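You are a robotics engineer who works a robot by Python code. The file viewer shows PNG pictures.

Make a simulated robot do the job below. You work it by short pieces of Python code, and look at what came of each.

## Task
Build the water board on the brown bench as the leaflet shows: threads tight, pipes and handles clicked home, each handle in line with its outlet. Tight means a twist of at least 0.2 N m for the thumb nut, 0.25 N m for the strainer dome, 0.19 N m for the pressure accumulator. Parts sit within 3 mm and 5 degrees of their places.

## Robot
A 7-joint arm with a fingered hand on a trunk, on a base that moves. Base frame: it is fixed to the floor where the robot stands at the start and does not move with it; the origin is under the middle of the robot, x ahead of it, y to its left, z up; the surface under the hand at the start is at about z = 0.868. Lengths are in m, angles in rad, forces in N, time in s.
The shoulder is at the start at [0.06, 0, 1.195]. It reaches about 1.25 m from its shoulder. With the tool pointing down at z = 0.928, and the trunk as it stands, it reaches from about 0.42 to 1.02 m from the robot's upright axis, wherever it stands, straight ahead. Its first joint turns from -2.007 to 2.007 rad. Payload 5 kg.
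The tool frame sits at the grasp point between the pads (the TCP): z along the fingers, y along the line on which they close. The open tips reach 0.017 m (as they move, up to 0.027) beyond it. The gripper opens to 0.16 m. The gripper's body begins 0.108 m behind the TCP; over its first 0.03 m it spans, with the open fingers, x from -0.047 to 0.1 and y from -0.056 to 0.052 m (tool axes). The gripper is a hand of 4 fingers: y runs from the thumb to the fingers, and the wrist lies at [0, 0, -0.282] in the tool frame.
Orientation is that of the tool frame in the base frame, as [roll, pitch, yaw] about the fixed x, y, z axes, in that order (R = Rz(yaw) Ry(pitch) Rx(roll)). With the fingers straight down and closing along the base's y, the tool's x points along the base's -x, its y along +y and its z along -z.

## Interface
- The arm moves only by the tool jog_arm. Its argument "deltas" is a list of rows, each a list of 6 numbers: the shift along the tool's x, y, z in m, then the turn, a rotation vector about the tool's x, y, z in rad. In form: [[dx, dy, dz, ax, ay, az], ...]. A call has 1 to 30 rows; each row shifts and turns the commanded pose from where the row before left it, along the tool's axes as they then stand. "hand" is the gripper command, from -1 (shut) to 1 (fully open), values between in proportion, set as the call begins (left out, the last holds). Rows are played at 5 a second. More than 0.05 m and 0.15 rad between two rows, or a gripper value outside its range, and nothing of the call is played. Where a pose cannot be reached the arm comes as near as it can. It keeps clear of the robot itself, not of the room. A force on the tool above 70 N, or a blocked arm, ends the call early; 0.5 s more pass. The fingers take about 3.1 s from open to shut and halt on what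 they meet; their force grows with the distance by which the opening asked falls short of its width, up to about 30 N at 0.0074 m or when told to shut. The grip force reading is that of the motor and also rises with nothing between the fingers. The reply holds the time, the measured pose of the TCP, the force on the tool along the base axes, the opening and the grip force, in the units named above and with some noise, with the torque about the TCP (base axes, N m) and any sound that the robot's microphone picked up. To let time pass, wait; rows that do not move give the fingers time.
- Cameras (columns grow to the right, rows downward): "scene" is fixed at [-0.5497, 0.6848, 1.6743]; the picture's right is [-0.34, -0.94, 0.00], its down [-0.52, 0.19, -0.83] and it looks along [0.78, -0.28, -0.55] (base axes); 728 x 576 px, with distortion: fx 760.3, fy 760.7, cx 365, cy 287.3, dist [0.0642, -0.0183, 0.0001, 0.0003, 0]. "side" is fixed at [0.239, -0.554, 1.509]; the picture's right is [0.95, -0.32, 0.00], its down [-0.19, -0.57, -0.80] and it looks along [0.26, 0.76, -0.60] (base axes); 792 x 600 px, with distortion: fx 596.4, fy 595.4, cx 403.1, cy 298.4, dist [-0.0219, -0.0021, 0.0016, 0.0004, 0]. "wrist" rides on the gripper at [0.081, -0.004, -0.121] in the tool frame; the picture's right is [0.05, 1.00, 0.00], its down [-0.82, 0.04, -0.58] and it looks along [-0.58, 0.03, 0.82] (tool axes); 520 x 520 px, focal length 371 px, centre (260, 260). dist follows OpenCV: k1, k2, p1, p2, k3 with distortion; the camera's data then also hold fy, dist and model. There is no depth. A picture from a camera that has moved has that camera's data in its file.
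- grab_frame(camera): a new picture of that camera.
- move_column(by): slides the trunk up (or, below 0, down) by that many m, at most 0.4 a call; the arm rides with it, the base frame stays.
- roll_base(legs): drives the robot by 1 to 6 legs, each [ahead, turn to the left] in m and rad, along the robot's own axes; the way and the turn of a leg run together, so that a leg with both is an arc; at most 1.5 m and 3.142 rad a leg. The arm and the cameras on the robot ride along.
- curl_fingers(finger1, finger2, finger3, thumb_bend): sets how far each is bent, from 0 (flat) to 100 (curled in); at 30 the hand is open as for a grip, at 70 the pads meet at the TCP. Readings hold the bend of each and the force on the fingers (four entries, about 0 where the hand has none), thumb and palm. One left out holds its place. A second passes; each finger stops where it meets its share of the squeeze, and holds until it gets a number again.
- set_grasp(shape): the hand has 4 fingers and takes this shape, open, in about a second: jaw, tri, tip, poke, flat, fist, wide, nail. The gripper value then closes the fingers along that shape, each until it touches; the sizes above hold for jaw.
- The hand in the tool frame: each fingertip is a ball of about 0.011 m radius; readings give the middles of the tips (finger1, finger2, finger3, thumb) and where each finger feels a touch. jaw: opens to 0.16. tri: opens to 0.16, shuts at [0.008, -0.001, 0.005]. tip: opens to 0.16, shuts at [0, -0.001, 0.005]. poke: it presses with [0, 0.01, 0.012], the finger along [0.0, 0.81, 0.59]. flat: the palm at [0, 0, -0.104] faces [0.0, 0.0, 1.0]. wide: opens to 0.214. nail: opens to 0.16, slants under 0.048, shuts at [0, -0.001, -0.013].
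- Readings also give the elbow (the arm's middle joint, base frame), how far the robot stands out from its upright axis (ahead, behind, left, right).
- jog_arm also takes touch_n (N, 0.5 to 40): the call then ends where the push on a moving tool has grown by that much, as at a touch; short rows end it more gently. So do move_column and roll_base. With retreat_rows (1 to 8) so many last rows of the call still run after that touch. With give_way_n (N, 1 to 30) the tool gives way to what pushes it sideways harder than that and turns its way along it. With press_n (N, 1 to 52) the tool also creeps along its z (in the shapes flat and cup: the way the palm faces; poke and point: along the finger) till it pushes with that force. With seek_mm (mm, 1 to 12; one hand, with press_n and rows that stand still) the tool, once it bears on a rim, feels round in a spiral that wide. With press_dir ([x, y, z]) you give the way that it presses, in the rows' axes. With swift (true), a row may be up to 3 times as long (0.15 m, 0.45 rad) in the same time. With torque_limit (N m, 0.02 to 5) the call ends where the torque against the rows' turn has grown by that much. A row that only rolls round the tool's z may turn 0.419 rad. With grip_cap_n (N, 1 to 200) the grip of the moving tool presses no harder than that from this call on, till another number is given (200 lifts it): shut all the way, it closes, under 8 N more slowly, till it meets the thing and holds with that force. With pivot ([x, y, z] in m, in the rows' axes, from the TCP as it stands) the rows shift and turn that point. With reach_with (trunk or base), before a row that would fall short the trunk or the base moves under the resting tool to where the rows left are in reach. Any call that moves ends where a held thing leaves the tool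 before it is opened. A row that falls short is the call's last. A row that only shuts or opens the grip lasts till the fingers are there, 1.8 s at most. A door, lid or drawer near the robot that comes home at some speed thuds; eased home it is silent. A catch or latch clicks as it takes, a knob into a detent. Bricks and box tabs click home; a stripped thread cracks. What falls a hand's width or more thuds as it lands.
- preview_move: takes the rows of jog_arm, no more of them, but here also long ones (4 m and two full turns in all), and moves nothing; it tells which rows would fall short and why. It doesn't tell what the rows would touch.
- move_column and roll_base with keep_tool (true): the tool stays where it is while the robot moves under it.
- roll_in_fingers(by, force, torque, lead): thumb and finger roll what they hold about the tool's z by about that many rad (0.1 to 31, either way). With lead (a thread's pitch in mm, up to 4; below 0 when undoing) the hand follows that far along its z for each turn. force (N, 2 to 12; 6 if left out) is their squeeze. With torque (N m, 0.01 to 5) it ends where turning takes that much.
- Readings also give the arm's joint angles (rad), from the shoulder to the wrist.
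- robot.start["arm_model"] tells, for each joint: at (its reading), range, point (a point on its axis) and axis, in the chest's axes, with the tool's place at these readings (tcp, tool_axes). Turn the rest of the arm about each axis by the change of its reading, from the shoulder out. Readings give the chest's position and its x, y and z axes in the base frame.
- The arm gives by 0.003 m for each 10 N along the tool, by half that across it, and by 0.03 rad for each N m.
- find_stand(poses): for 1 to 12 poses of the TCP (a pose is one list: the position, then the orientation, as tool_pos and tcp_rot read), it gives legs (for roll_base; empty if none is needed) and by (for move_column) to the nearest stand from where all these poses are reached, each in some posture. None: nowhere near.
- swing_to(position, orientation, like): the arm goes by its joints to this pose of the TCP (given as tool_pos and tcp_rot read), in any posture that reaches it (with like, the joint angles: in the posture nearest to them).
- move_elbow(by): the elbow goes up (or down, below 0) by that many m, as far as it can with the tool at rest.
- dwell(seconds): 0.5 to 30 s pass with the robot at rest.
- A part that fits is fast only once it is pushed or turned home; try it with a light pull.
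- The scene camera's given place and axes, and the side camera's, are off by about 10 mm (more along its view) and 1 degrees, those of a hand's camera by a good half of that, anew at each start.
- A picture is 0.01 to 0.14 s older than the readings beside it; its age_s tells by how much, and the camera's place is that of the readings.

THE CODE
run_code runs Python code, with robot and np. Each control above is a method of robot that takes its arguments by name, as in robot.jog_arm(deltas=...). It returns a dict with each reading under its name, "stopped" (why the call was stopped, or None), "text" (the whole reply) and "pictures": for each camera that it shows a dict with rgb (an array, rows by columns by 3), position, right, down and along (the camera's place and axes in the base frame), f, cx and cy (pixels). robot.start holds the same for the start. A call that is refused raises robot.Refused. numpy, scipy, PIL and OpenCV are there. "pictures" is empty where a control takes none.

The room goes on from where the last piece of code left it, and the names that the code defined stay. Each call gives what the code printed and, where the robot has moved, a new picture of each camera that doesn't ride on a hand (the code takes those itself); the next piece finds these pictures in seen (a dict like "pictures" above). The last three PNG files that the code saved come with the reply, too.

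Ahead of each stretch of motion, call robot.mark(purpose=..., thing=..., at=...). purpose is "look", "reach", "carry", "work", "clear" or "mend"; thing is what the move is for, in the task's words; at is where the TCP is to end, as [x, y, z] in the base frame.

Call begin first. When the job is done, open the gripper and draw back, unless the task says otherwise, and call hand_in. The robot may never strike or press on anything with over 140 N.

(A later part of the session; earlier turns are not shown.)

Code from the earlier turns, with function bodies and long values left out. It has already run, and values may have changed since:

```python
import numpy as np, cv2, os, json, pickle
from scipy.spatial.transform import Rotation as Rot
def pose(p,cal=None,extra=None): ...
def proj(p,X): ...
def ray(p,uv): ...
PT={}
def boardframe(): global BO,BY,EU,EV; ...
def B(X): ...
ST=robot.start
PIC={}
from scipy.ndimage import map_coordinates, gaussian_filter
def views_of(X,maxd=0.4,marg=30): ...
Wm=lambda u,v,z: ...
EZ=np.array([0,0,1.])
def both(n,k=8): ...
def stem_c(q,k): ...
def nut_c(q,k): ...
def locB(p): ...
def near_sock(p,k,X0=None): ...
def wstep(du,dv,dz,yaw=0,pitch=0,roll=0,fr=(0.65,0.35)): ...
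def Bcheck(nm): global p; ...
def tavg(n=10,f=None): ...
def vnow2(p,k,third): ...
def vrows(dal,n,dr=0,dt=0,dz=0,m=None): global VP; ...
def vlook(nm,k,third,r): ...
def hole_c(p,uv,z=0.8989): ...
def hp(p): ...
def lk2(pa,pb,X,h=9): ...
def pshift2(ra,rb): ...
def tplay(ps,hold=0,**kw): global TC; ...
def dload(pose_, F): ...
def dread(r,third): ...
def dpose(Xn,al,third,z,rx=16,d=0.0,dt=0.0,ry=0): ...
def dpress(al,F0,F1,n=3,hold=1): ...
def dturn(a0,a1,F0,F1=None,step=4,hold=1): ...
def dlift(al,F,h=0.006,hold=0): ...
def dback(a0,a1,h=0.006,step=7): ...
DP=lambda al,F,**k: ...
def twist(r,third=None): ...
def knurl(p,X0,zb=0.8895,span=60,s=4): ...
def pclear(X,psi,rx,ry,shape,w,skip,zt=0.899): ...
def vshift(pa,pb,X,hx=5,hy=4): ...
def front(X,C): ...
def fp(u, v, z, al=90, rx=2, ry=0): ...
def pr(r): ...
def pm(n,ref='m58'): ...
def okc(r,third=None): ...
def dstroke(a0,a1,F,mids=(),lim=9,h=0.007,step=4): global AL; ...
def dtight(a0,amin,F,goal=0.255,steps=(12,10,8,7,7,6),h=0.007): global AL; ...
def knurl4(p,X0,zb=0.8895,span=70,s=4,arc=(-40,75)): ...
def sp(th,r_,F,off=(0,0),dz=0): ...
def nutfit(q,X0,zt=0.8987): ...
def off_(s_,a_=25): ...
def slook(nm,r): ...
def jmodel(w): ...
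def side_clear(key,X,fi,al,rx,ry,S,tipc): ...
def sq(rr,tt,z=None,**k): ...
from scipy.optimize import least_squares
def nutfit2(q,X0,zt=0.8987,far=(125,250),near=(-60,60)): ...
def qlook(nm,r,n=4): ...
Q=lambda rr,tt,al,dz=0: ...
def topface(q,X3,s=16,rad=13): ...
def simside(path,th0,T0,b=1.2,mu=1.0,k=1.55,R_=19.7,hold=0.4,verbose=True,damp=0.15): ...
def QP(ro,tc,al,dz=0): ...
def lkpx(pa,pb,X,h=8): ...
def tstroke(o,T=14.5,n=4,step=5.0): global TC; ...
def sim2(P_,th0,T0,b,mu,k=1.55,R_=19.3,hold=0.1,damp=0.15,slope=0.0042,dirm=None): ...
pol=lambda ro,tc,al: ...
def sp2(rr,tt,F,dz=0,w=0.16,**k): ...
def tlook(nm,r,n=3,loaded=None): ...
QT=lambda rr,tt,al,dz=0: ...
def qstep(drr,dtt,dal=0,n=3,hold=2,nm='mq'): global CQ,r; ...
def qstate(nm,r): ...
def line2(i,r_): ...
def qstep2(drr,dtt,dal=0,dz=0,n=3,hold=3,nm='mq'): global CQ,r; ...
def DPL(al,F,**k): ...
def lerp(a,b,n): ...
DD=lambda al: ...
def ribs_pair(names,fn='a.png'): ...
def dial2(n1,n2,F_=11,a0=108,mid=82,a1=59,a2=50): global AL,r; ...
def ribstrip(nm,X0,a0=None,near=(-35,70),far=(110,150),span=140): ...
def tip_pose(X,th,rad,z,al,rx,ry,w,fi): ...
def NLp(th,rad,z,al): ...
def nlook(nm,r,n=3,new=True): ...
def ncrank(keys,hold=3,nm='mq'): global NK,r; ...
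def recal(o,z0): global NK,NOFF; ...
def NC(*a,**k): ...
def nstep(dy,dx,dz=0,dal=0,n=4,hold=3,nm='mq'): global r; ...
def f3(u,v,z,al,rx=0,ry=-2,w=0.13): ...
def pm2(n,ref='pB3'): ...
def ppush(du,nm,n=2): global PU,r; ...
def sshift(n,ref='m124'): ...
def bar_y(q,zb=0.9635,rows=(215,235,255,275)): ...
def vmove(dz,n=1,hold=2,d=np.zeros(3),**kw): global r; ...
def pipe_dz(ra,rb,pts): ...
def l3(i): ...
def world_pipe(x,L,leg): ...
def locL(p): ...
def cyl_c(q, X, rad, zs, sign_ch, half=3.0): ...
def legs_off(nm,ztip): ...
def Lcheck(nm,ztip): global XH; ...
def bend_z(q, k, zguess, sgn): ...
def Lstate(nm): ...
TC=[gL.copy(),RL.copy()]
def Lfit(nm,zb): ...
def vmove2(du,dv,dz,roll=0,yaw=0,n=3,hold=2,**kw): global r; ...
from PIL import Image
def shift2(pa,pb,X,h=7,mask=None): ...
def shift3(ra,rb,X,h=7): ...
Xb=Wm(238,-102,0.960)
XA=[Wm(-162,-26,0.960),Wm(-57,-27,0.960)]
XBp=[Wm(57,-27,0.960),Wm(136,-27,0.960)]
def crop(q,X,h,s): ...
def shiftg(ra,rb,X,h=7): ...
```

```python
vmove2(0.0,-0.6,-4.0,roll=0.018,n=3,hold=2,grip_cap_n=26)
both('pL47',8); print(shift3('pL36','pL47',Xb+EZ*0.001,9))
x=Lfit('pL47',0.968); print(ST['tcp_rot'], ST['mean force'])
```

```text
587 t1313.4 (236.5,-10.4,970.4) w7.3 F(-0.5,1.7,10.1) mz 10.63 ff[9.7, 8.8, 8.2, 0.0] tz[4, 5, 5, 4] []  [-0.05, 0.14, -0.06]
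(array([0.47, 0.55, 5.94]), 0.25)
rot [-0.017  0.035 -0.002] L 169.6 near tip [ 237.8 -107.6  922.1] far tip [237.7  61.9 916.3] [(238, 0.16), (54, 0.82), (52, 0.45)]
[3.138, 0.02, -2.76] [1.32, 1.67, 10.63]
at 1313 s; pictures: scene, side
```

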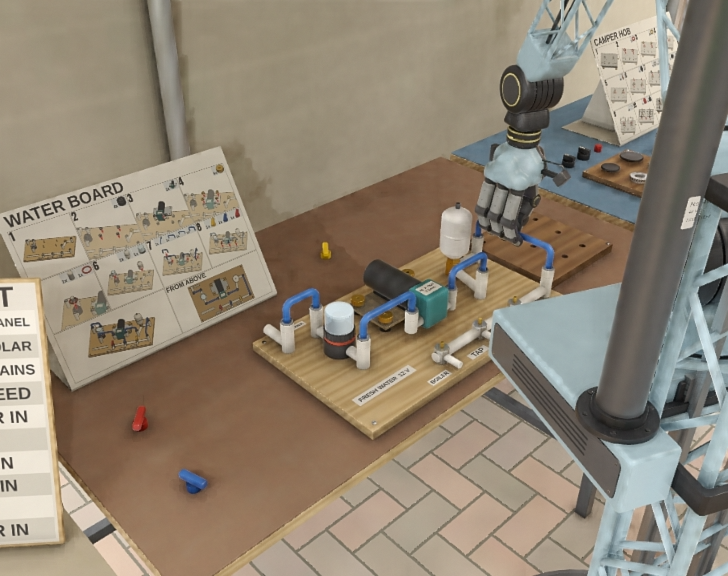

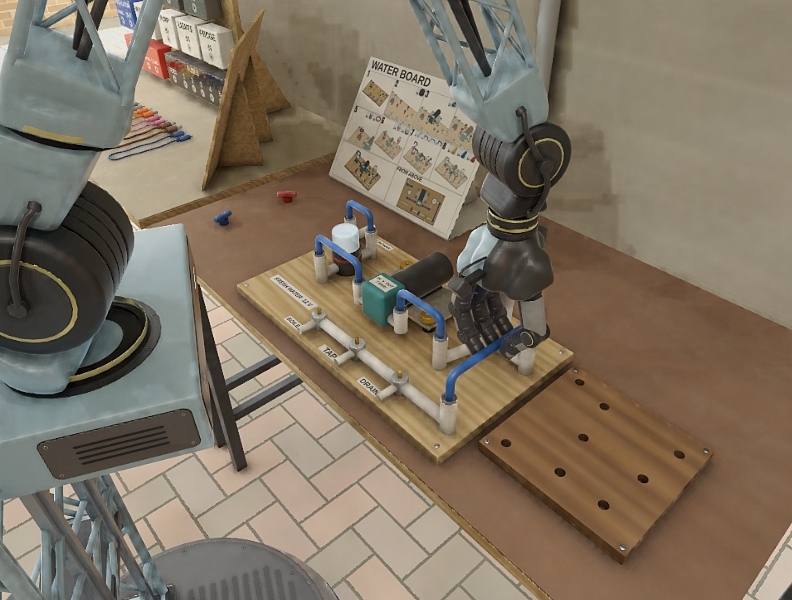

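```python
vmove2(-0.3,-0.5,-2.6,roll=0.018,n=3,hold=2,grip_cap_n=28)
both('pL48',8); print(shift3('pL36','pL48',Xb+EZ*0.001,9))
x=Lfit('pL48',0.966); print(ST['tcp_rot'], ST['mean force'])
```

```text
588 t1314.6 (235.3,-11.3,968.5) w7.7 F(-0.3,1.1,10.4) mz 9.6 ff[9.4, 10.1, 9.3, 0.0] tz[2, 4, 5, 3] []  [-0.09, 0.07, 0.03]
(array([-0.03,  0.22,  2.25]), 0.21)
rot [ 0.032  0.011 -0.002] L 169.6 near tip [ 238.6 -107.3  917.7] far tip [238.3  62.3 915.7] [(237, 0.19), (56, 0.39), (52, 0.47)]
[3.141, 0.046, -2.76] [1.75, 0.76, 9.6]
at 1315 s; pictures: scene, side
```

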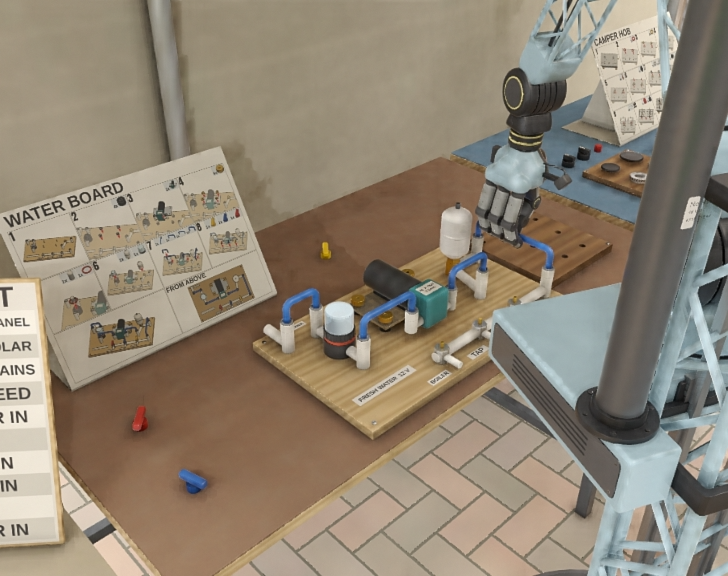

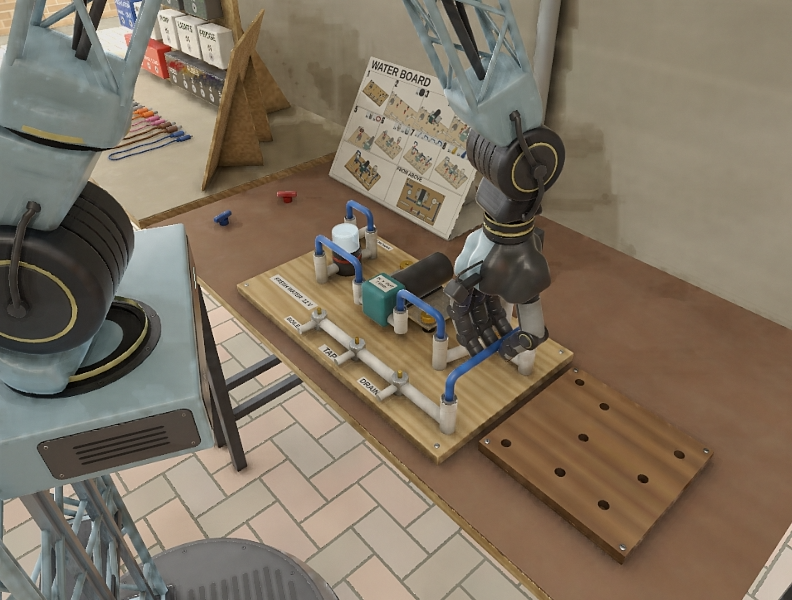

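```python
vmove2(0.0,0.0,-2.6,n=2,hold=2)
both('pL49',8); print(shift3('pL36','pL49',Xb,8))
x=Lfit('pL49',0.964); print(ST['tcp_rot'], ST['mean force'])
```

```text
589 t1315.4 (235.3,-11.4,965.5) w7.8 F(1.2,-0.3,11.7) mz 11.53 ff[9.3, 9.9, 9.1, 0.0] tz[3, 4, 5, 3] ['heard: snap']  [-0.04, 0.07, 0.02]
(array([-0.47,  0.18,  0.22]), 0.38)
rot [ 0.009  0.017 -0.001] L 169.6 near tip [ 238.  -107.5  916. ] far tip [238.1  62.  913.1] [(242, 0.17), (54, 0.74), (54, 0.31)]
[-3.14, 0.046, -2.76] [0.65, -0.87, 11.53]
at 1315 s; pictures: scene, side
```

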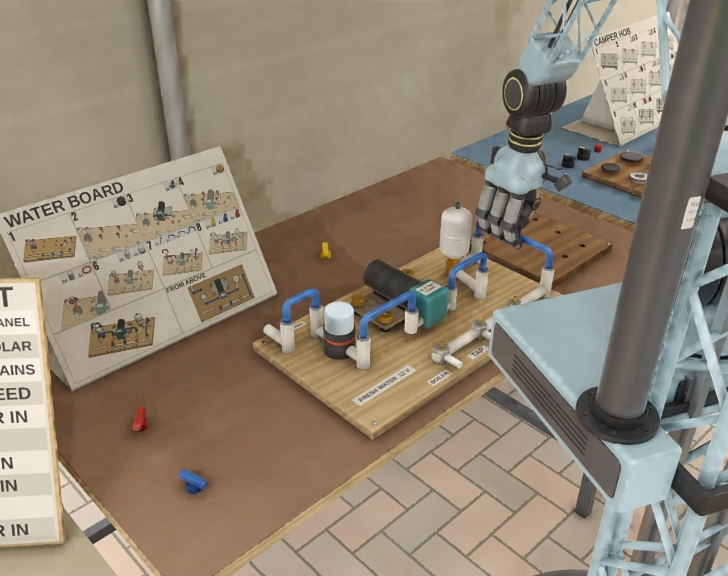

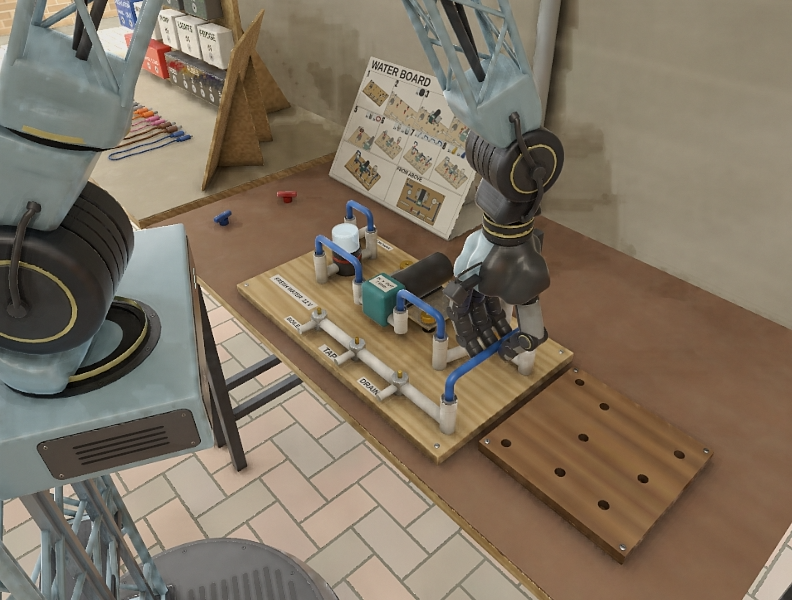

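```python
vmove2(0.3,0.0,-2.4,n=2,hold=2)
both('pL50',8); print(shift3('pL36','pL50',Xb,8))
x=Lfit('pL50',0.964); print(ST['tcp_rot'], ST['mean force'], B(TC[0]))
```

```text
590 t1316.3 (235.6,-11.4,965.1) w8.2 F(0.8,-1.7,16.8) mz 16.62 ff[9.1, 10.0, 9.6, 0.1] tz[3, 4, 5, 2] []  [-0.07, 0.06, 0.02]
(array([-0.37,  0.2 ,  0.09]), 0.31)
rot [0.008 0.018 0.   ] L 169.6 near tip [ 238.  -107.5  916. ] far tip [238.2  62.1 913. ] [(239, 0.15), (54, 0.66), (52, 0.3)]
[-3.141, 0.047, -2.758] [-1.15, -0.59, 16.62] [236.4    -13.3    957.9923]
at 1316 s; pictures: scene, side
```

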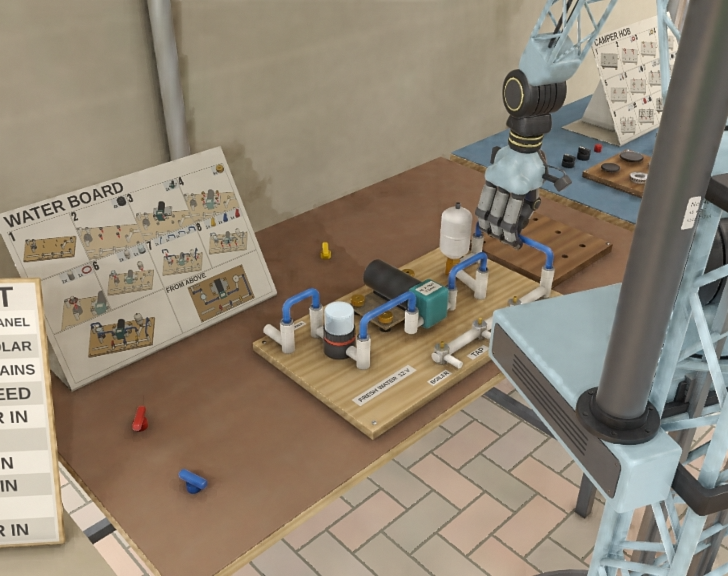

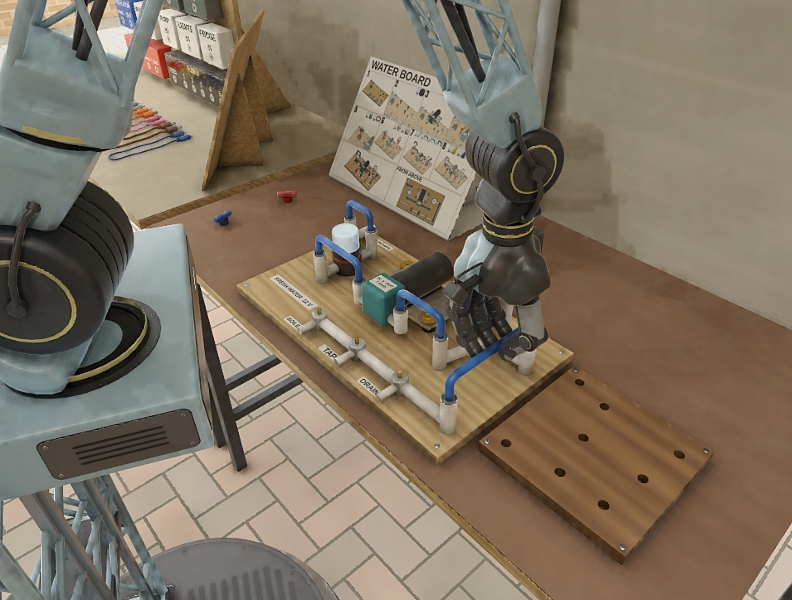

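```python
vmove2(0.0,-0.4,9.3,roll=-0.004,n=3,hold=3)
both('pL51',8); print(shift3('pL36','pL51',Xb,8))
x=Lfit('pL51',0.964); print(ST['tcp_rot'], ST['mean force'], B(TC[0]))
```

```text
591 t1317.6 (235.9,-11.8,965.3) w7.5 F(0.0,3.0,-5.9) mz -5.27 ff[9.1, 9.6, 8.8, 0.1] tz[4, 5, 5, 3] []  [-0.02, 0.0, 0.04]
(array([-0.45,  0.15,  0.19]), 0.35)
rot [ 0.033 -0.001 -0.001] L 169.6 near tip [ 238.6 -107.   915.6] far tip [238.5  62.6 915.7] [(235, 0.14), (56, 0.38), (52, 0.39)]
[3.137, 0.039, -2.76] [1.63, -0.4, -5.27] [236.4    -13.7    967.2923]
at 1318 s; pictures: scene, side
```

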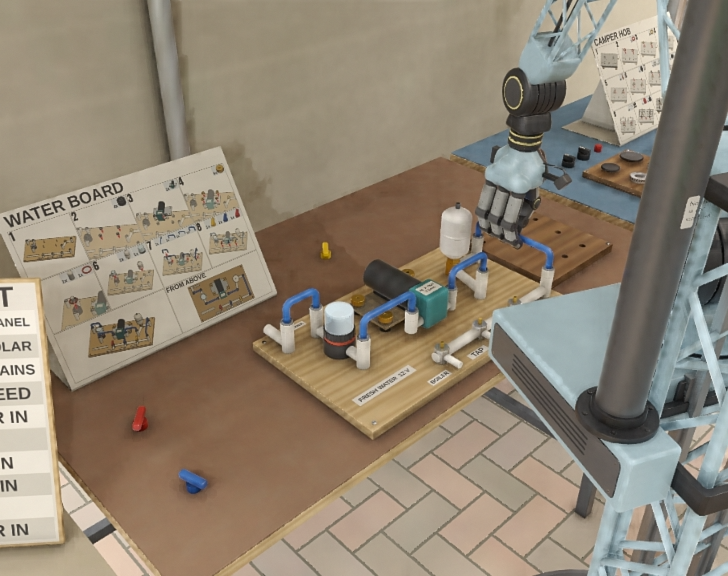

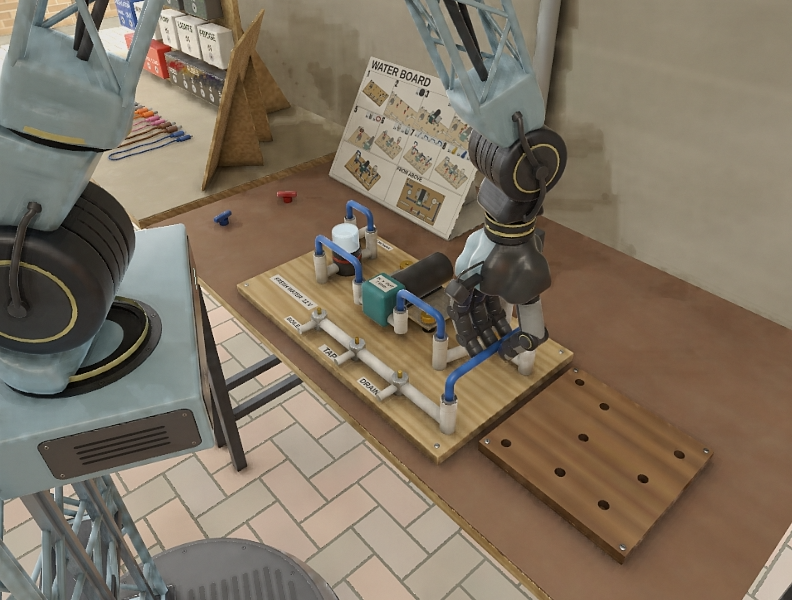

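```python
def barshift(ra,rb,v,c):
    pa=PIC[ra+c]; pb=PIC[rb+c]
    f=lambda q: gaussian_filter(q['rgb'].astype(float)@np.array([-1,0,1.0]),0.6)
    zz=np.arange(0.950,0.982,0.0004); o=[]
    P=np.array([[Wm(238,vv,z) for z in zz] for vv in np.arange(v-6,v+6.1,1.5)])
    uv=proj(pa,P.reshape(-1,3)); a=map_coordinates(f(pa),[uv[:,1],uv[:,0]],order=3); Bq=f(pb)
    def res(p):
        u2=proj(pa,P.reshape(-1,3)+EZ*p[0]/1000); return map_coordinates(Bq,[u2[:,1],u2[:,0]],order=3)*p[1]+p[2]-a
    return round(least_squares(res,[0,1,0],loss='soft_l1',f_scale=4,diff_step=1e-2).x[0],2)
for a_,b_ in [('pL50','pL51'),('pL36','pL38'),('pL18','pL22'),('pL36','pL42'),('pL36','pL18'),('pL36','pL50')]:
    print(a_,b_,[barshift(a_,b_,v,'s') for v in (-88,-75,-62,-50,-38)],[barshift(a_,b_,v,'c') for v in (-88,-75,-62)])
W_=Image.new('RGB',(1200,600))
for i,k in enumerate(['pL50','pL51']): W_.paste(Image.fromarray(PIC[k]['rgb']).crop((200,280,320,400)).resize((600,600),Image.BICUBIC),(i*600,0))
W_.save('a.png')
```

```text
pL50 pL51 [np.float64(0.08), np.float64(0.19), np.float64(0.39), np.float64(0.16), np.float64(0.12)] [np.float64(0.05), np.float64(-0.02), np.float64(0.05)]
pL36 pL38 [np.float64(0.31), np.float64(0.39), np.float64(-0.01), np.float64(0.48), np.float64(0.61)] [np.float64(0.22), np.float64(0.09), np.float64(-0.02)]
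pL18 pL22 [np.float64(1.17), np.float64(1.03), np.float64(1.21), np.float64(1.44), np.float64(1.95)] [np.float64(0.97), np.float64(0.77), np.float64(1.07)]
pL36 pL42 [np.float64(2.74), np.float64(2.92), np.float64(3.08), np.float64(2.88), np.float64(3.23)] [np.float64(1.9), np.float64(1.28), np.float64(2.32)]
pL36 pL18 [np.float64(0.92), np.float64(1.31), np.float64(0.93), np.float64(1.12), np.float64(1.13)] [np.float64(0.37), np.float64(0.23), np.float64(0.3)]
pL36 pL50 [np.float64(1.26), np.float64(1.38), np.float64(0.84), np.float64(0.98), np.float64(0.87)] [np.float64(-0.38), np.float64(-0.43), np.float64(-0.37)]
at 1318 s; pictures: a.png
```

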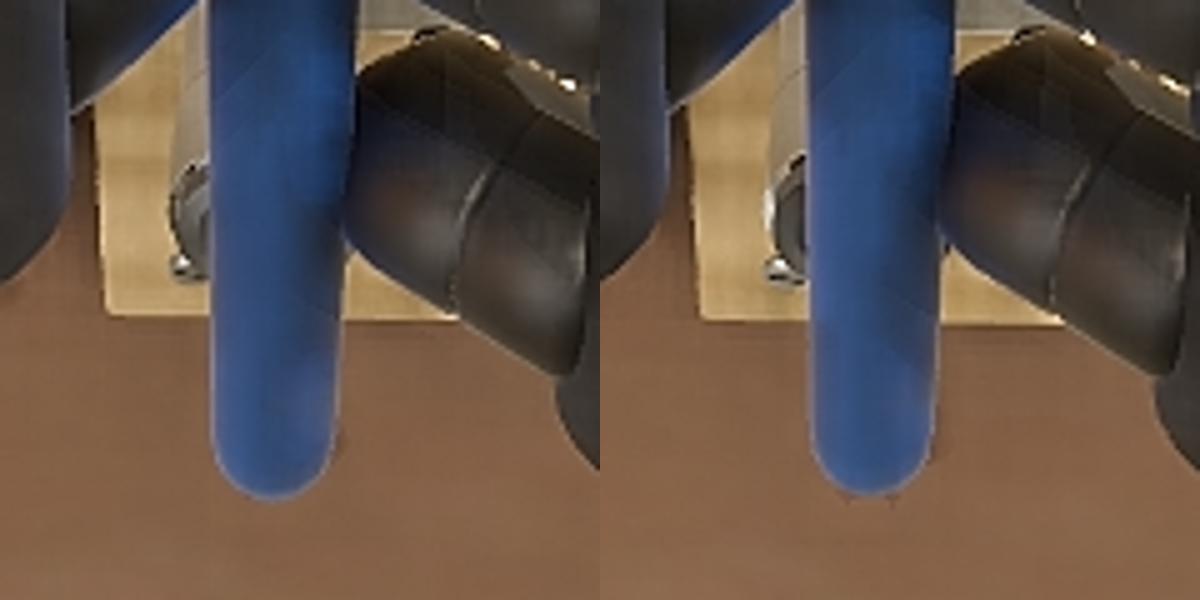

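```python
HP={'red':np.array([0.373,0.707,0.865]),'blue':np.array([0.2226,0.650,0.865]),'yel':np.array([0.768,0.283,0.865])}
for k,X in HP.items():
    L_=[]
    for n,q in PIC.items():
        if q['rgb'].shape[0]!=520: continue
        try: C,Rc=pose(q)[:2]
        except Exception as e: continue
        d=X-C
        if d@np.array(q['along'])<0.05: continue
        uv=proj(q,X)
        if 15<uv[0]<505 and 15<uv[1]<505:
            im=q['rgb'][int(uv[1])-10:int(uv[1])+10,int(uv[0])-10:int(uv[0])+10].astype(float).reshape(-1,3)
            sc={'red':im[:,0]-1.9*im[:,1],'blue':im[:,2]-1.3*im[:,0],'yel':im[:,1]-2*im[:,2]}[k]
            if (sc>20).sum()>15: L_.append((round(np.linalg.norm(d),3),n,np.round(np.degrees(np.arctan2(-d[1],-d[0]))),np.round(np.degrees(np.arcsin(-d[2]/np.linalg.norm(d))))))
    print(k,[(a,b,int(c),int(d)) for a,b,c,d in sorted(L_)[:40]])
```

```text
red [(np.float64(0.211), 'n1b', -42, 33), (np.float64(0.211), 'n1c', -42, 33), (np.float64(0.234), 'n1a', -42, 39), (np.float64(0.315), 'ac1', -76, 52), (np.float64(0.467), 'dm6', -78, 25)]
blue [(np.float64(0.279), 'pu0', -28, 51), (np.float64(0.304), 'pu3', -28, 55), (np.float64(0.473), 'dm6', -56, 24)]
yel [(np.float64(0.174), 'dm2', -98, 54), (np.float64(0.174), 'dm3', -98, 54), (np.float64(0.195), 'n3b', 66, 37), (np.float64(0.196), 'n3c', 66, 36), (np.float64(0.201), 'f3b', 120, 41), (np.float64(0.202), 'f3c', 120, 40), (np.float64(0.204), 'r3', -157, 29), (np.float64(0.208), 'dm1', -98, 60), (np.float64(0.208), 'r2', -158, 31), (np.float64(0.214), 'n3a', 65, 42), (np.float64(0.214), 'r4', -157, 33), (np.float64(0.221), 'f3a', 121, 50), (np.float64(0.23), 'r1', -152, 38), (np.float64(0.312), 's1c', -161, 25), (np.float64(0.32), 's1b', -161, 27), (np.float64(0.324), 's1a', -160, 28), (np.float64(0.335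), 's1d', -164, 40), (np.float64(0.342), 'm35', 168, 26), (np.float64(0.346), 's3a', 169, 39), (np.float64(0.351), 'm34', 168, 29), (np.float64(0.374), 'm9', -163, 26), (np.float64(0.375), 'pu6', -163, 27), (np.float64(0.379), 'm10', -164, 26), (np.float64(0.379), 'm11', -164, 27), (np.float64(0.384), 'pu5', -163, 29), (np.float64(0.39), 'pu4', -163, 30), (np.float64(0.392), 'n2K', -163, 24), (np.float64(0.402), 'n1k', -159, 23), (np.float64(0.402), 'n2I', -164, 24), (np.float64(0.402), 'n2J', -164, 24), (np.float64(0.404), 'n1m', -160, 23), (np.float64(0.404), 'n1r', -160, 23), (np.float64(0.404), 'n2H', -164, 23), (np.float64(0.405), 'n1h', -157, 25), (np.float64(0.405), 'n1j', -157, 25), (np.float64(0.405), 'n2G', -164, 23), (np.float64(0.406), 'n1i', -157, 25), (np.float64(0.409), 'n1l', -160, 23), (np.float64(0.409), 'n1n', -160, 23), (np.float64(0.41), 'n1g', -157, 26)]
at 1318 s; pictures: none, as the robot has not moved
```

```python
def sheet(items,cell=400,cols=3,size=0.036,name='a.png',draw=None):
    W_=Image.new('RGB',(cell*cols,cell*((len(items)+cols-1)//cols)))
    for i,(n,X) in enumerate(items):
        q=PIC[n]; uv=proj(q,X); d=np.linalg.norm(X-pose(q)[0]); h=size/d*q['f']*1.15
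        M=np.array([[cell/2/h,0,cell/2-uv[0]*cell/2/h],[0,cell/2/h,cell/2-uv[1]*cell/2/h]])
        im=cv2.warpAffine(q['rgb'],M,(cell,cell),flags=cv2.INTER_CUBIC).copy()
        if draw is not None:
            for P in draw(n):
                for p in proj(q,P):
                    pp=M@np.r_[p,1]; cv2.circle(im,(int(round(pp[0])),int(round(pp[1]))),1,(0,255,0),-1)
        cv2.putText(im,n,(5,15),0,0.5,(255,255,255),1); W_.paste(Image.fromarray(im),((i%cols)*cell,(i//cols)*cell))
    W_.save(name)
sheet([(n,HP['yel']) for n in ['dm2','dm1','n3b','f3b','r3','r1','n3a','f3a','s1c']])
sheet([(n,HP['red']) for n in ['n1b','n1a','ac1']]+[(n,HP['blue']) for n in ['pu0','pu3','dm6']],name='b.png')
```

```text
at 1318 s; pictures: a.png, b.png
```

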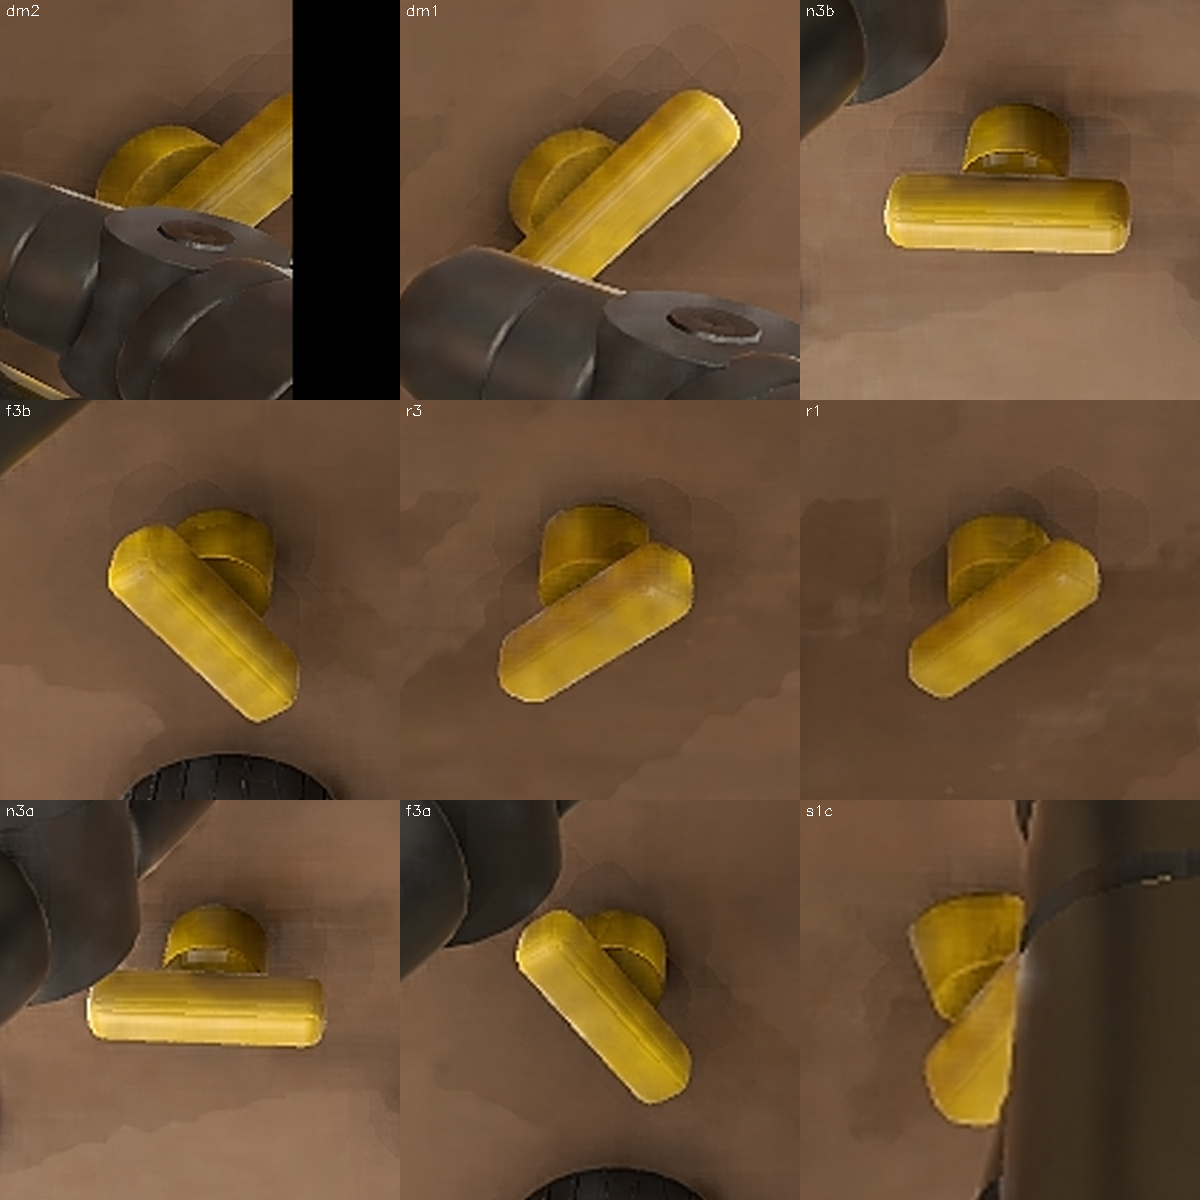

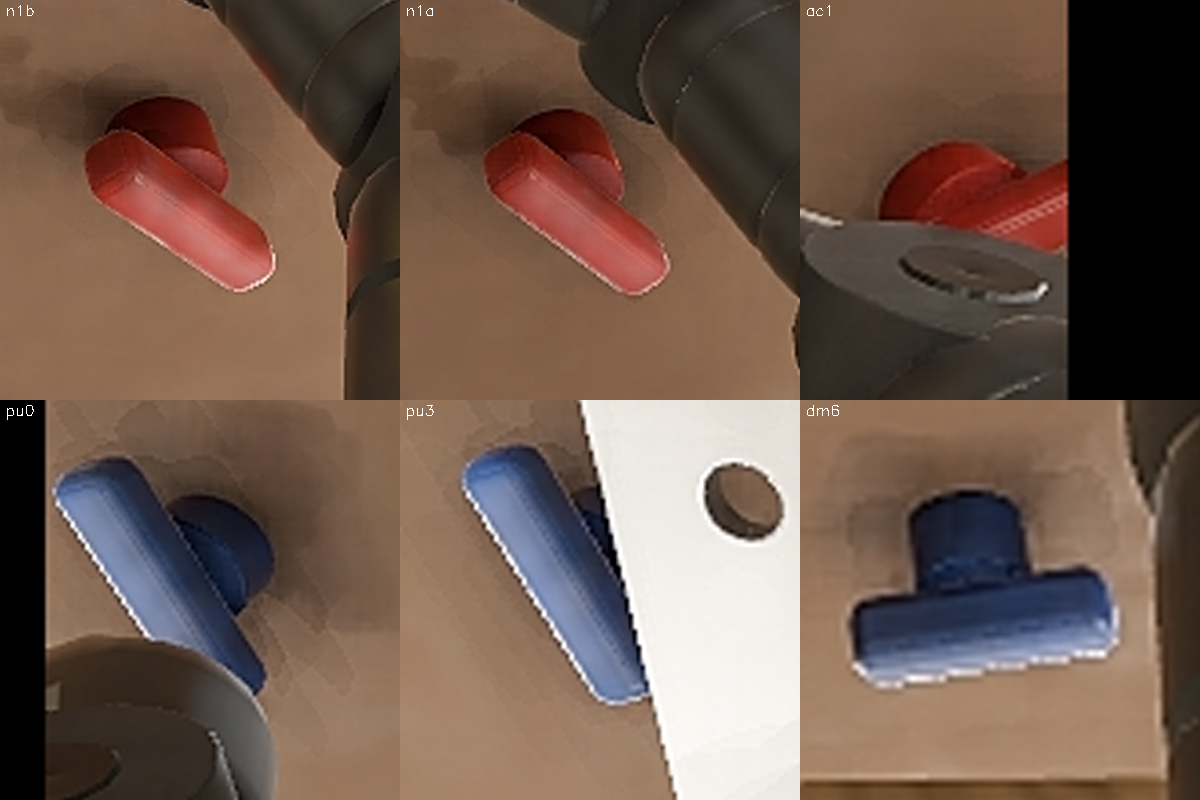

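```python
def hfeat(im,col):
    im=im.astype(np.float32)+6; R_,G_,B_=im[...,0],im[...,1],im[...,2]; S=R_+G_+B_
    return {'yel':(G_-B_)/S,'red':(R_-G_)/S+0.5*(B_-G_)/S,'blue':(B_-R_)/S}[col]
def hcont(q,X,col,size=0.034,bgtest=True,thr=None):
    uv=proj(q,X); d=np.linalg.norm(X-pose(q)[0]); h=int(size/d*q['f']*1.3)+2; s=4
    H_,W2=q['rgb'].shape[:2]; x0=max(0,int(uv[0])-h); y0=max(0,int(uv[1])-h); x1=min(W2,int(uv[0])+h); y1=min(H_,int(uv[1])+h)
    im=cv2.resize(q['rgb'][y0:y1,x0:x1].astype(np.float32),None,fx=s,fy=s,interpolation=cv2.INTER_LINEAR)
    f=hfeat(im,col); bg=np.median(f); top=np.percentile(f,97)
    t=thr if thr is not None else bg+{'yel':0.085,'red':0.075,'blue':0.17}[col]
    m=(f>t).astype(np.uint8); m=cv2.morphologyEx(m,cv2.MORPH_CLOSE,np.ones((9,9),np.uint8))
    cs,_=cv2.findContours(m,cv2.RETR_EXTERNAL,cv2.CHAIN_APPROX_NONE); c=max(cs,key=cv2.contourArea)[:,0,:].astype(float)
    n=len(c); tg=np.roll(c,-5,0)-np.roll(c,5,0); tg/=np.linalg.norm(tg,axis=1)[:,None]+1e-9; nr=np.c_[-tg[:,1],tg[:,0]]
    if np.mean(np.sum(nr*(c-c.mean(0)),1))<0: nr=-nr
    out=[]
    for i in range(0,n,max(3,n//110)):
        p=c[i]; o=p+nr[i]*s*3
        if not(3<o[0]<im.shape[1]-4 and 3<o[1]<im.shape[0]-4): continue
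        px=im[int(o[1]),int(o[0])]
        if bgtest and not(px[0]>1.45*px[2] and px[0]>55 and px[0]>1.2*px[1]): continue
        ts=np.arange(-2.5*s,2.5*s+0.1,0.5); P=p+ts[:,None]*nr[i]
        pr_=np.stack([map_coordinates(im[...,k],[P[:,1],P[:,0]],order=1) for k in range(3)],-1)
        ch=np.c_[pr_[:,0]-pr_[:,1],pr_[:,2]-pr_[:,1],pr_.mean(1)*0.5]; dd=ch[-6:].mean(0)-ch[:6].mean(0); a=(ch-ch[:6].mean(0))@dd/(dd@dd+1e-6)
        j=np.argmax(a>0.5)
        if j==0: continue
        tt=ts[j-1]+(0.5-a[j-1])/(a[j]-a[j-1])*0.5
        e=p+tt*nr[i]; out.append([(e[0]+0.5)/s-0.5+x0,(e[1]+0.5)/s-0.5+y0])
    return np.array(out)
def hsdf(P,dm):
    rh,hh,a,b,c,zc,rr=dm
    d1=np.stack([np.hypot(P[...,0],P[...,1])-rh,np.abs(P[...,2]-hh/2)-hh/2],-1); s1=np.linalg.norm(np.maximum(d1,0),axis=-1)+np.minimum(d1.max(-1),0)
    d2=np.abs(P-np.array([0,0,zc]))-(np.array([a,b,c])-rr); s2=np.linalg.norm(np.maximum(d2,0),axis=-1)+np.minimum(d2.max(-1),0)-rr
    return np.minimum(s1,s2)
def hres(C,D,X,Rm,dm):
    Cl=(C-X)@Rm*1000; Dl=D@Rm; t0=(np.array([0,0,14])-Cl)@Dl.T; ts=np.arange(-28,28.1,0.7)
    P=Cl+(t0[:,None]+ts)[...,None]*Dl[:,None,:]; return hsdf(P,dm).min(1)
def hobs(n,X,col,**kw):
    q=PIC[n]; O=hcont(q,X,col,**kw); return (pose(q)[0],np.array([ray(q,uv)[1] for uv in O]),O,n)
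Rz_=lambda a: Rot.from_euler('z',a).as_matrix()
VY=['dm1','n3b','f3b','r3','r1','n3a','f3a','r2','r4']
OBS=[hobs(n,HP['yel'],'yel') for n in VY]
print([len(o[2]) for o in OBS])
y0=np.arctan2(*(PT['yel1']-PT['yel2'])[[1,0]])
def f(x):
    e=[hres(C-np.array(x[10+3*i:13+3*i])/1000,D,np.r_[x[0]/1000,x[1]/1000,0.850],Rz_(x[2]),x[3:10]) for i,(C,D,O,n) in enumerate(OBS)]
    return np.r_[np.concatenate(e),x[10:]*0.25]
s_=least_squares(f,np.r_[768,283,y0,10,13,23,6,6,19,3,np.zeros(3*len(OBS))],loss='soft_l1',f_scale=0.2,diff_step=None,x_scale=np.r_[1,1,0.05,np.ones(7+3*len(OBS))])
print(s_.x[:10].round(2),np.degrees(s_.x[2]),s_.x[10:].reshape(-1,3).round(1),np.median(np.abs(s_.fun)))
DM=s_.x[3:10].copy(); HY=s_.x[:3].copy()
def dr(n):
    for C,D,O,nn in OBS:
        if nn==n: return [C+D*0.2]
    return []
sheet([(n,HP['yel']) for n in VY],draw=dr)
```

```text
[112, 115, 123, 111, 114, 115, 113, 120, 117]
[769.77 283.26  -0.29  10.47  12.43  22.72   5.69   5.65  18.04   3.37] -16.38550400317803 [[-0.1 -0.   0.5]
 [ 0.4 -0.5  0.1]
 [ 0.9 -0.4  0.9]
 [ 0.8 -0.5  0.4]
 [-0.4  0.4  0.5]
 [ 0.  -0.4 -0.7]
 [-0.9  1.2  0.3]
 [-0.7  1.2  0.2]
 [ 0.1 -0.1 -0.8]] 0.07705055567586783
at 1318 s; pictures: a.png
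```

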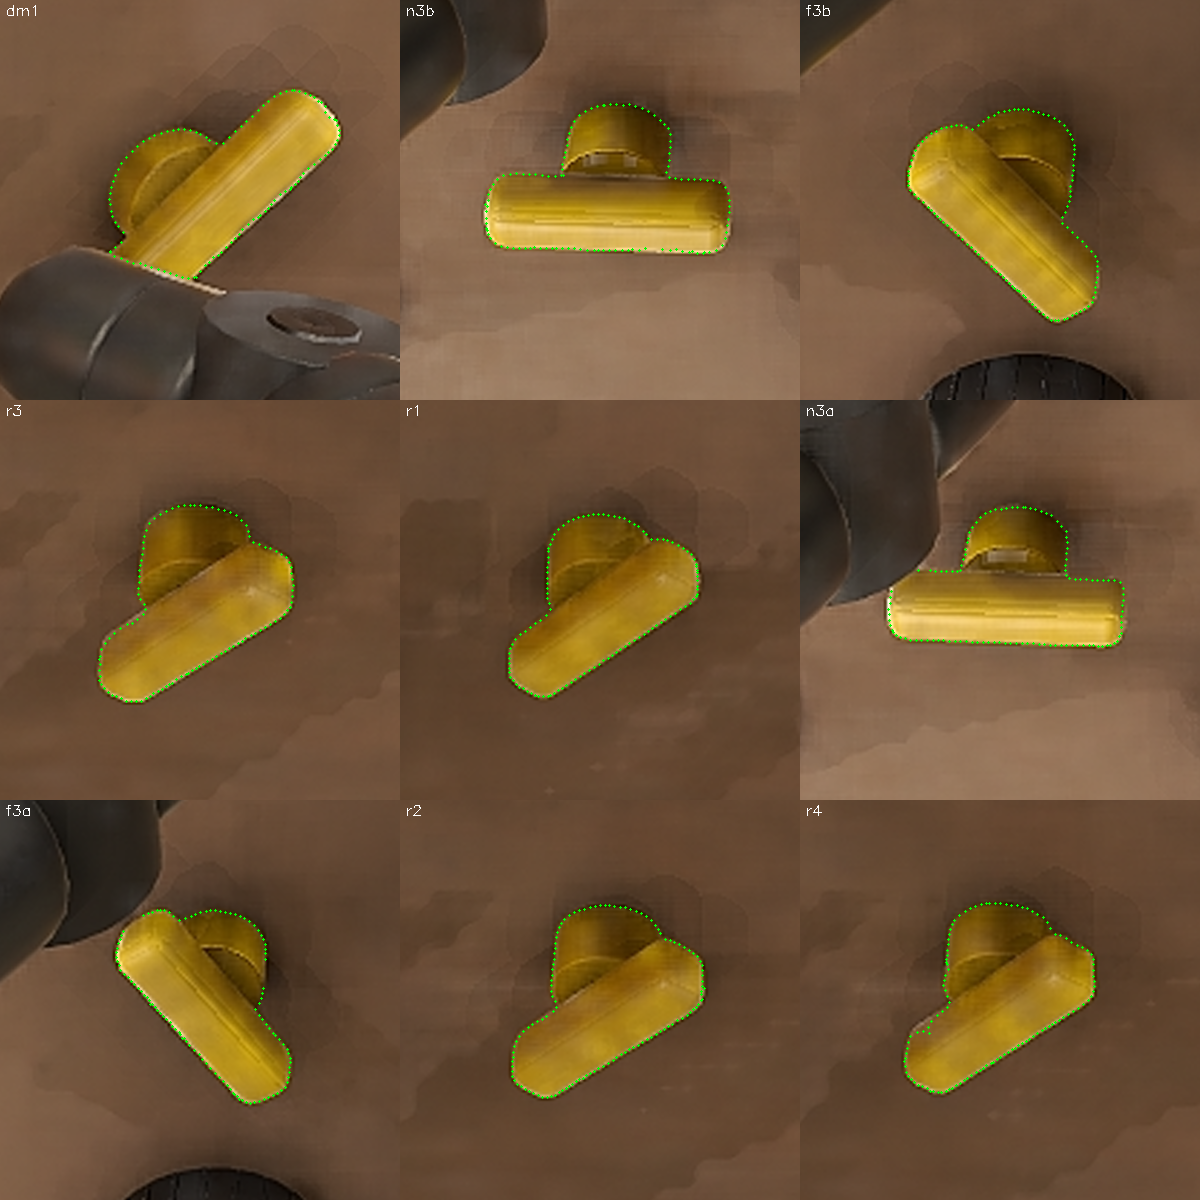

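```python
def hfit(col,names,x0,prior=0.3,**kw):
    OB_=[hobs(n,np.r_[x0[0]/1000,x0[1]/1000,0.865],col,**kw) for n in names]
    def f(x):
        e=[hres(C-np.array(x[3+3*i:6+3*i])/1000,D,np.r_[x[0]/1000,x[1]/1000,0.850],Rz_(x[2]),DM)*(1 if PIC[n]['cam']=='wrist' else 0.3) for i,(C,D,O,n) in enumerate(OB_)]
        return np.r_[np.concatenate(e),x[3:]*prior]
    s_=least_squares(f,np.r_[x0,np.zeros(3*len(OB_))],loss='soft_l1',f_scale=0.2,x_scale=np.r_[1,1,0.05,np.ones(3*len(OB_))])
    print(col,s_.x[:2].round(1),round(np.degrees(s_.x[2]),1),s_.x[3:].reshape(-1,3).round(1).tolist(),round(np.median(np.abs(s_.fun)),3),[len(o[2]) for o in OB_]); return s_.x[:3],OB_
yr=np.arctan2(*(PT['red1']-PT['red2'])[[1,0]]); yb=np.arctan2(*(PT['blue1']-PT['blue2'])[[1,0]])
HR,o1=hfit('red',['n1b','n1a','n1c','ac1','dm6'],np.r_[373,707,yr])
HB,o2=hfit('blue',['pu0','pu3','dm6'],np.r_[222.6,650,yb])
OBS=o1; sheet([(n,HP['red']) for n in ['n1b','n1a','n1c','ac1','dm6']],draw=dr,name='a.png',cell=300)
OBS=o2; sheet([(n,HP['blue']) for n in ['pu0','pu3','dm6']],draw=dr,name='b.png',cell=300)
for k in ['v1','v2','v3']: print(k,B(PT[k]).round(1),sorted([(d,n) for n,uv,d in views_of(PT[k],0.3,20)])[:25])
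for k,X in HP.items(): print(k,[lk2(PIC['m0c'],PIC['pL51c'],X,h=9)])
```

```text
red [376.8 709.9] -18.2 [[-0.7, -0.4, -1.3], [0.4, -0.0, -0.2], [-0.9, -0.3, -1.6], [0.4, 0.1, -0.2], [0.4, 1.0, -0.7]] 0.083 [126, 111, 108, 53, 117]
blue [223.9 654.9] 39.4 [[-0.4, -0.0, -1.1], [1.9, -0.4, -0.9], [-0.3, 0.5, -1.0]] 0.124 [97, 9, 107]
v1 [ -60.  -106.5  906. ] [(0.15, 'm107'), (0.154, 'm50'), (0.157, 'm46'), (0.158, 'm41'), (0.159, 'm21'), (0.159, 'm39'), (0.161, 'm44'), (0.162, 'm43b'), (0.164, 'm43'), (0.173, 'm56'), (0.186, 'm126'), (0.186, 'm20'), (0.186, 'm42'), (0.187, 'm45'), (0.191, 'm19'), (0.191, 'm40'), (0.192, 'm47'), (0.194, 'm48'), (0.194, 'm49'), (0.202, 'm18'), (0.205, 'm108'), (0.205, 'n2n'), (0.208, 'n2h'), (0.208, 'n2i'), (0.209, 'm110')]
v2 [  39.7 -106.7  906. ] [(0.134, 'm57'), (0.141, 'm63'), (0.145, 'm73'), (0.146, 'm17'), (0.146, 'm72'), (0.149, 'm68'), (0.149, 'm70'), (0.151, 'm65'), (0.151, 'm66'), (0.151, 'm67'), (0.151, 'm71'), (0.151, 'm87'), (0.152, 'm64'), (0.152, 'm69'), (0.16, 'm86'), (0.168, 'm76'), (0.168, 'm77'), (0.168, 'm78'), (0.168, 'm83'), (0.17, 'm84'), (0.172, 'm81'), (0.174, 'm22'), (0.184, 'm82'), (0.187, 'm74'), (0.189, 'm16')]
v3 [ 139.8 -107.1  906.1] [(0.191, 'm57'), (0.194, 'm63'), (0.196, 'm17'), (0.201, 'm73'), (0.204, 'm72'), (0.204, 'm85'), (0.207, 'm68'), (0.207, 'pL8'), (0.208, 'm70'), (0.208, 'pL7'), (0.209, 'm69'), (0.209, 'm71'), (0.209, 'pL9'), (0.21, 'pL13'), (0.211, 'm65'), (0.211, 'm66'), (0.211, 'pL10'), (0.211, 'pL5'), (0.212, 'm87'), (0.212, 'm98'), (0.212, 'pL12'), (0.212, 'pL14'), (0.213, 'm104'), (0.213, 'm105'), (0.213, 'm64')]
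red [array([-0.08, -0.04,  1.  ])]
blue [array([ 0.  , -0.04,  1.  ])]
yel [array([0.02, 0.1 , 0.91])]
at 1318 s; pictures: a.png, b.png
```

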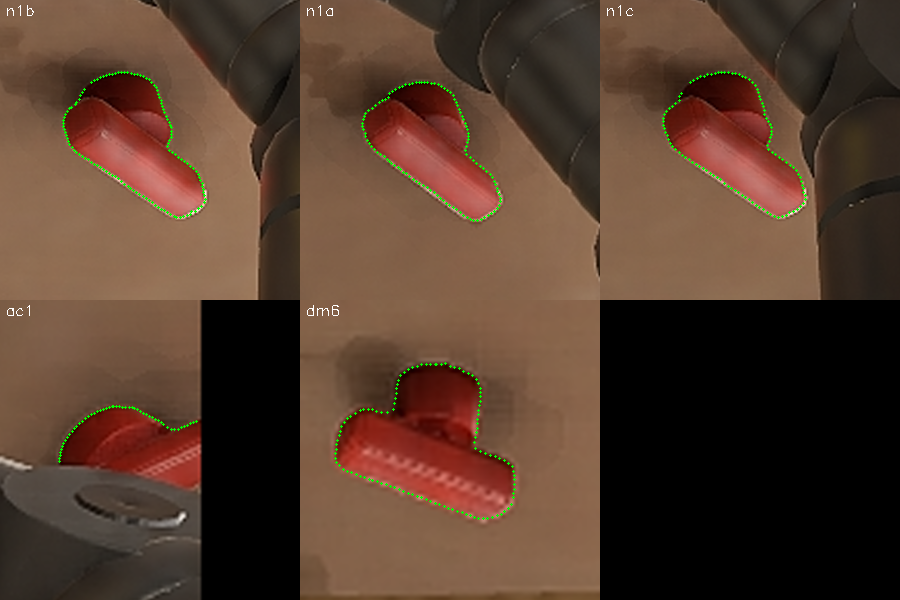

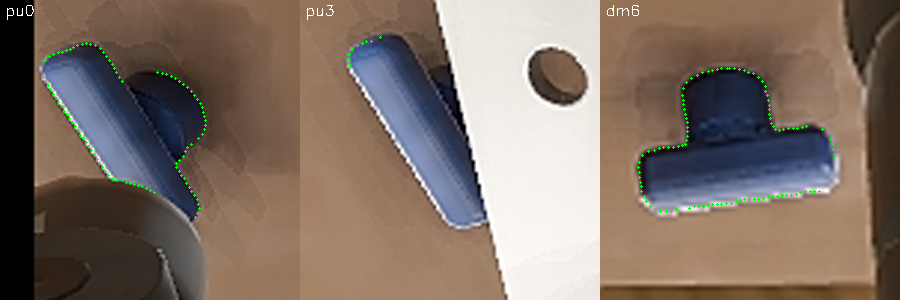

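```python
sheet([(n,PT['v1']-EZ*0.008) for n in ['m107','m50','m44','m126']]+[(n,PT['v2']-EZ*0.008) for n in ['m57','m63','m17','m87']]+[(n,PT['v3']-EZ*0.008) for n in ['m57','m17','pL8','pL3']],cell=330,cols=4,size=0.024)
print([k for k in PIC if 'lf' in k.lower() or 'leaf' in k.lower()], list(PIC)[:40])
```

```text
[] ['f4a', 'f4b', 'd', 's', 'f4c', 'f4d', 'f4e', 's1a', 's1b', 's1c', 's1d', 'f2a', 'f2b', 'f2c', 's2a', 's2b', 's2c', 'f3a', 'f3b', 'f3c', 's3a', 'sM', 'dM', 'f3d', 'f3e', 'f3f', 's3b', 's3c', 'lp0', 'lp1', 'lp2', 'f1a', 'f1b', 'f1c', 's4a', 's4b', 's4c', 'pu0', 'pu1', 'pu2']
at 1318 s; pictures: a.png
```

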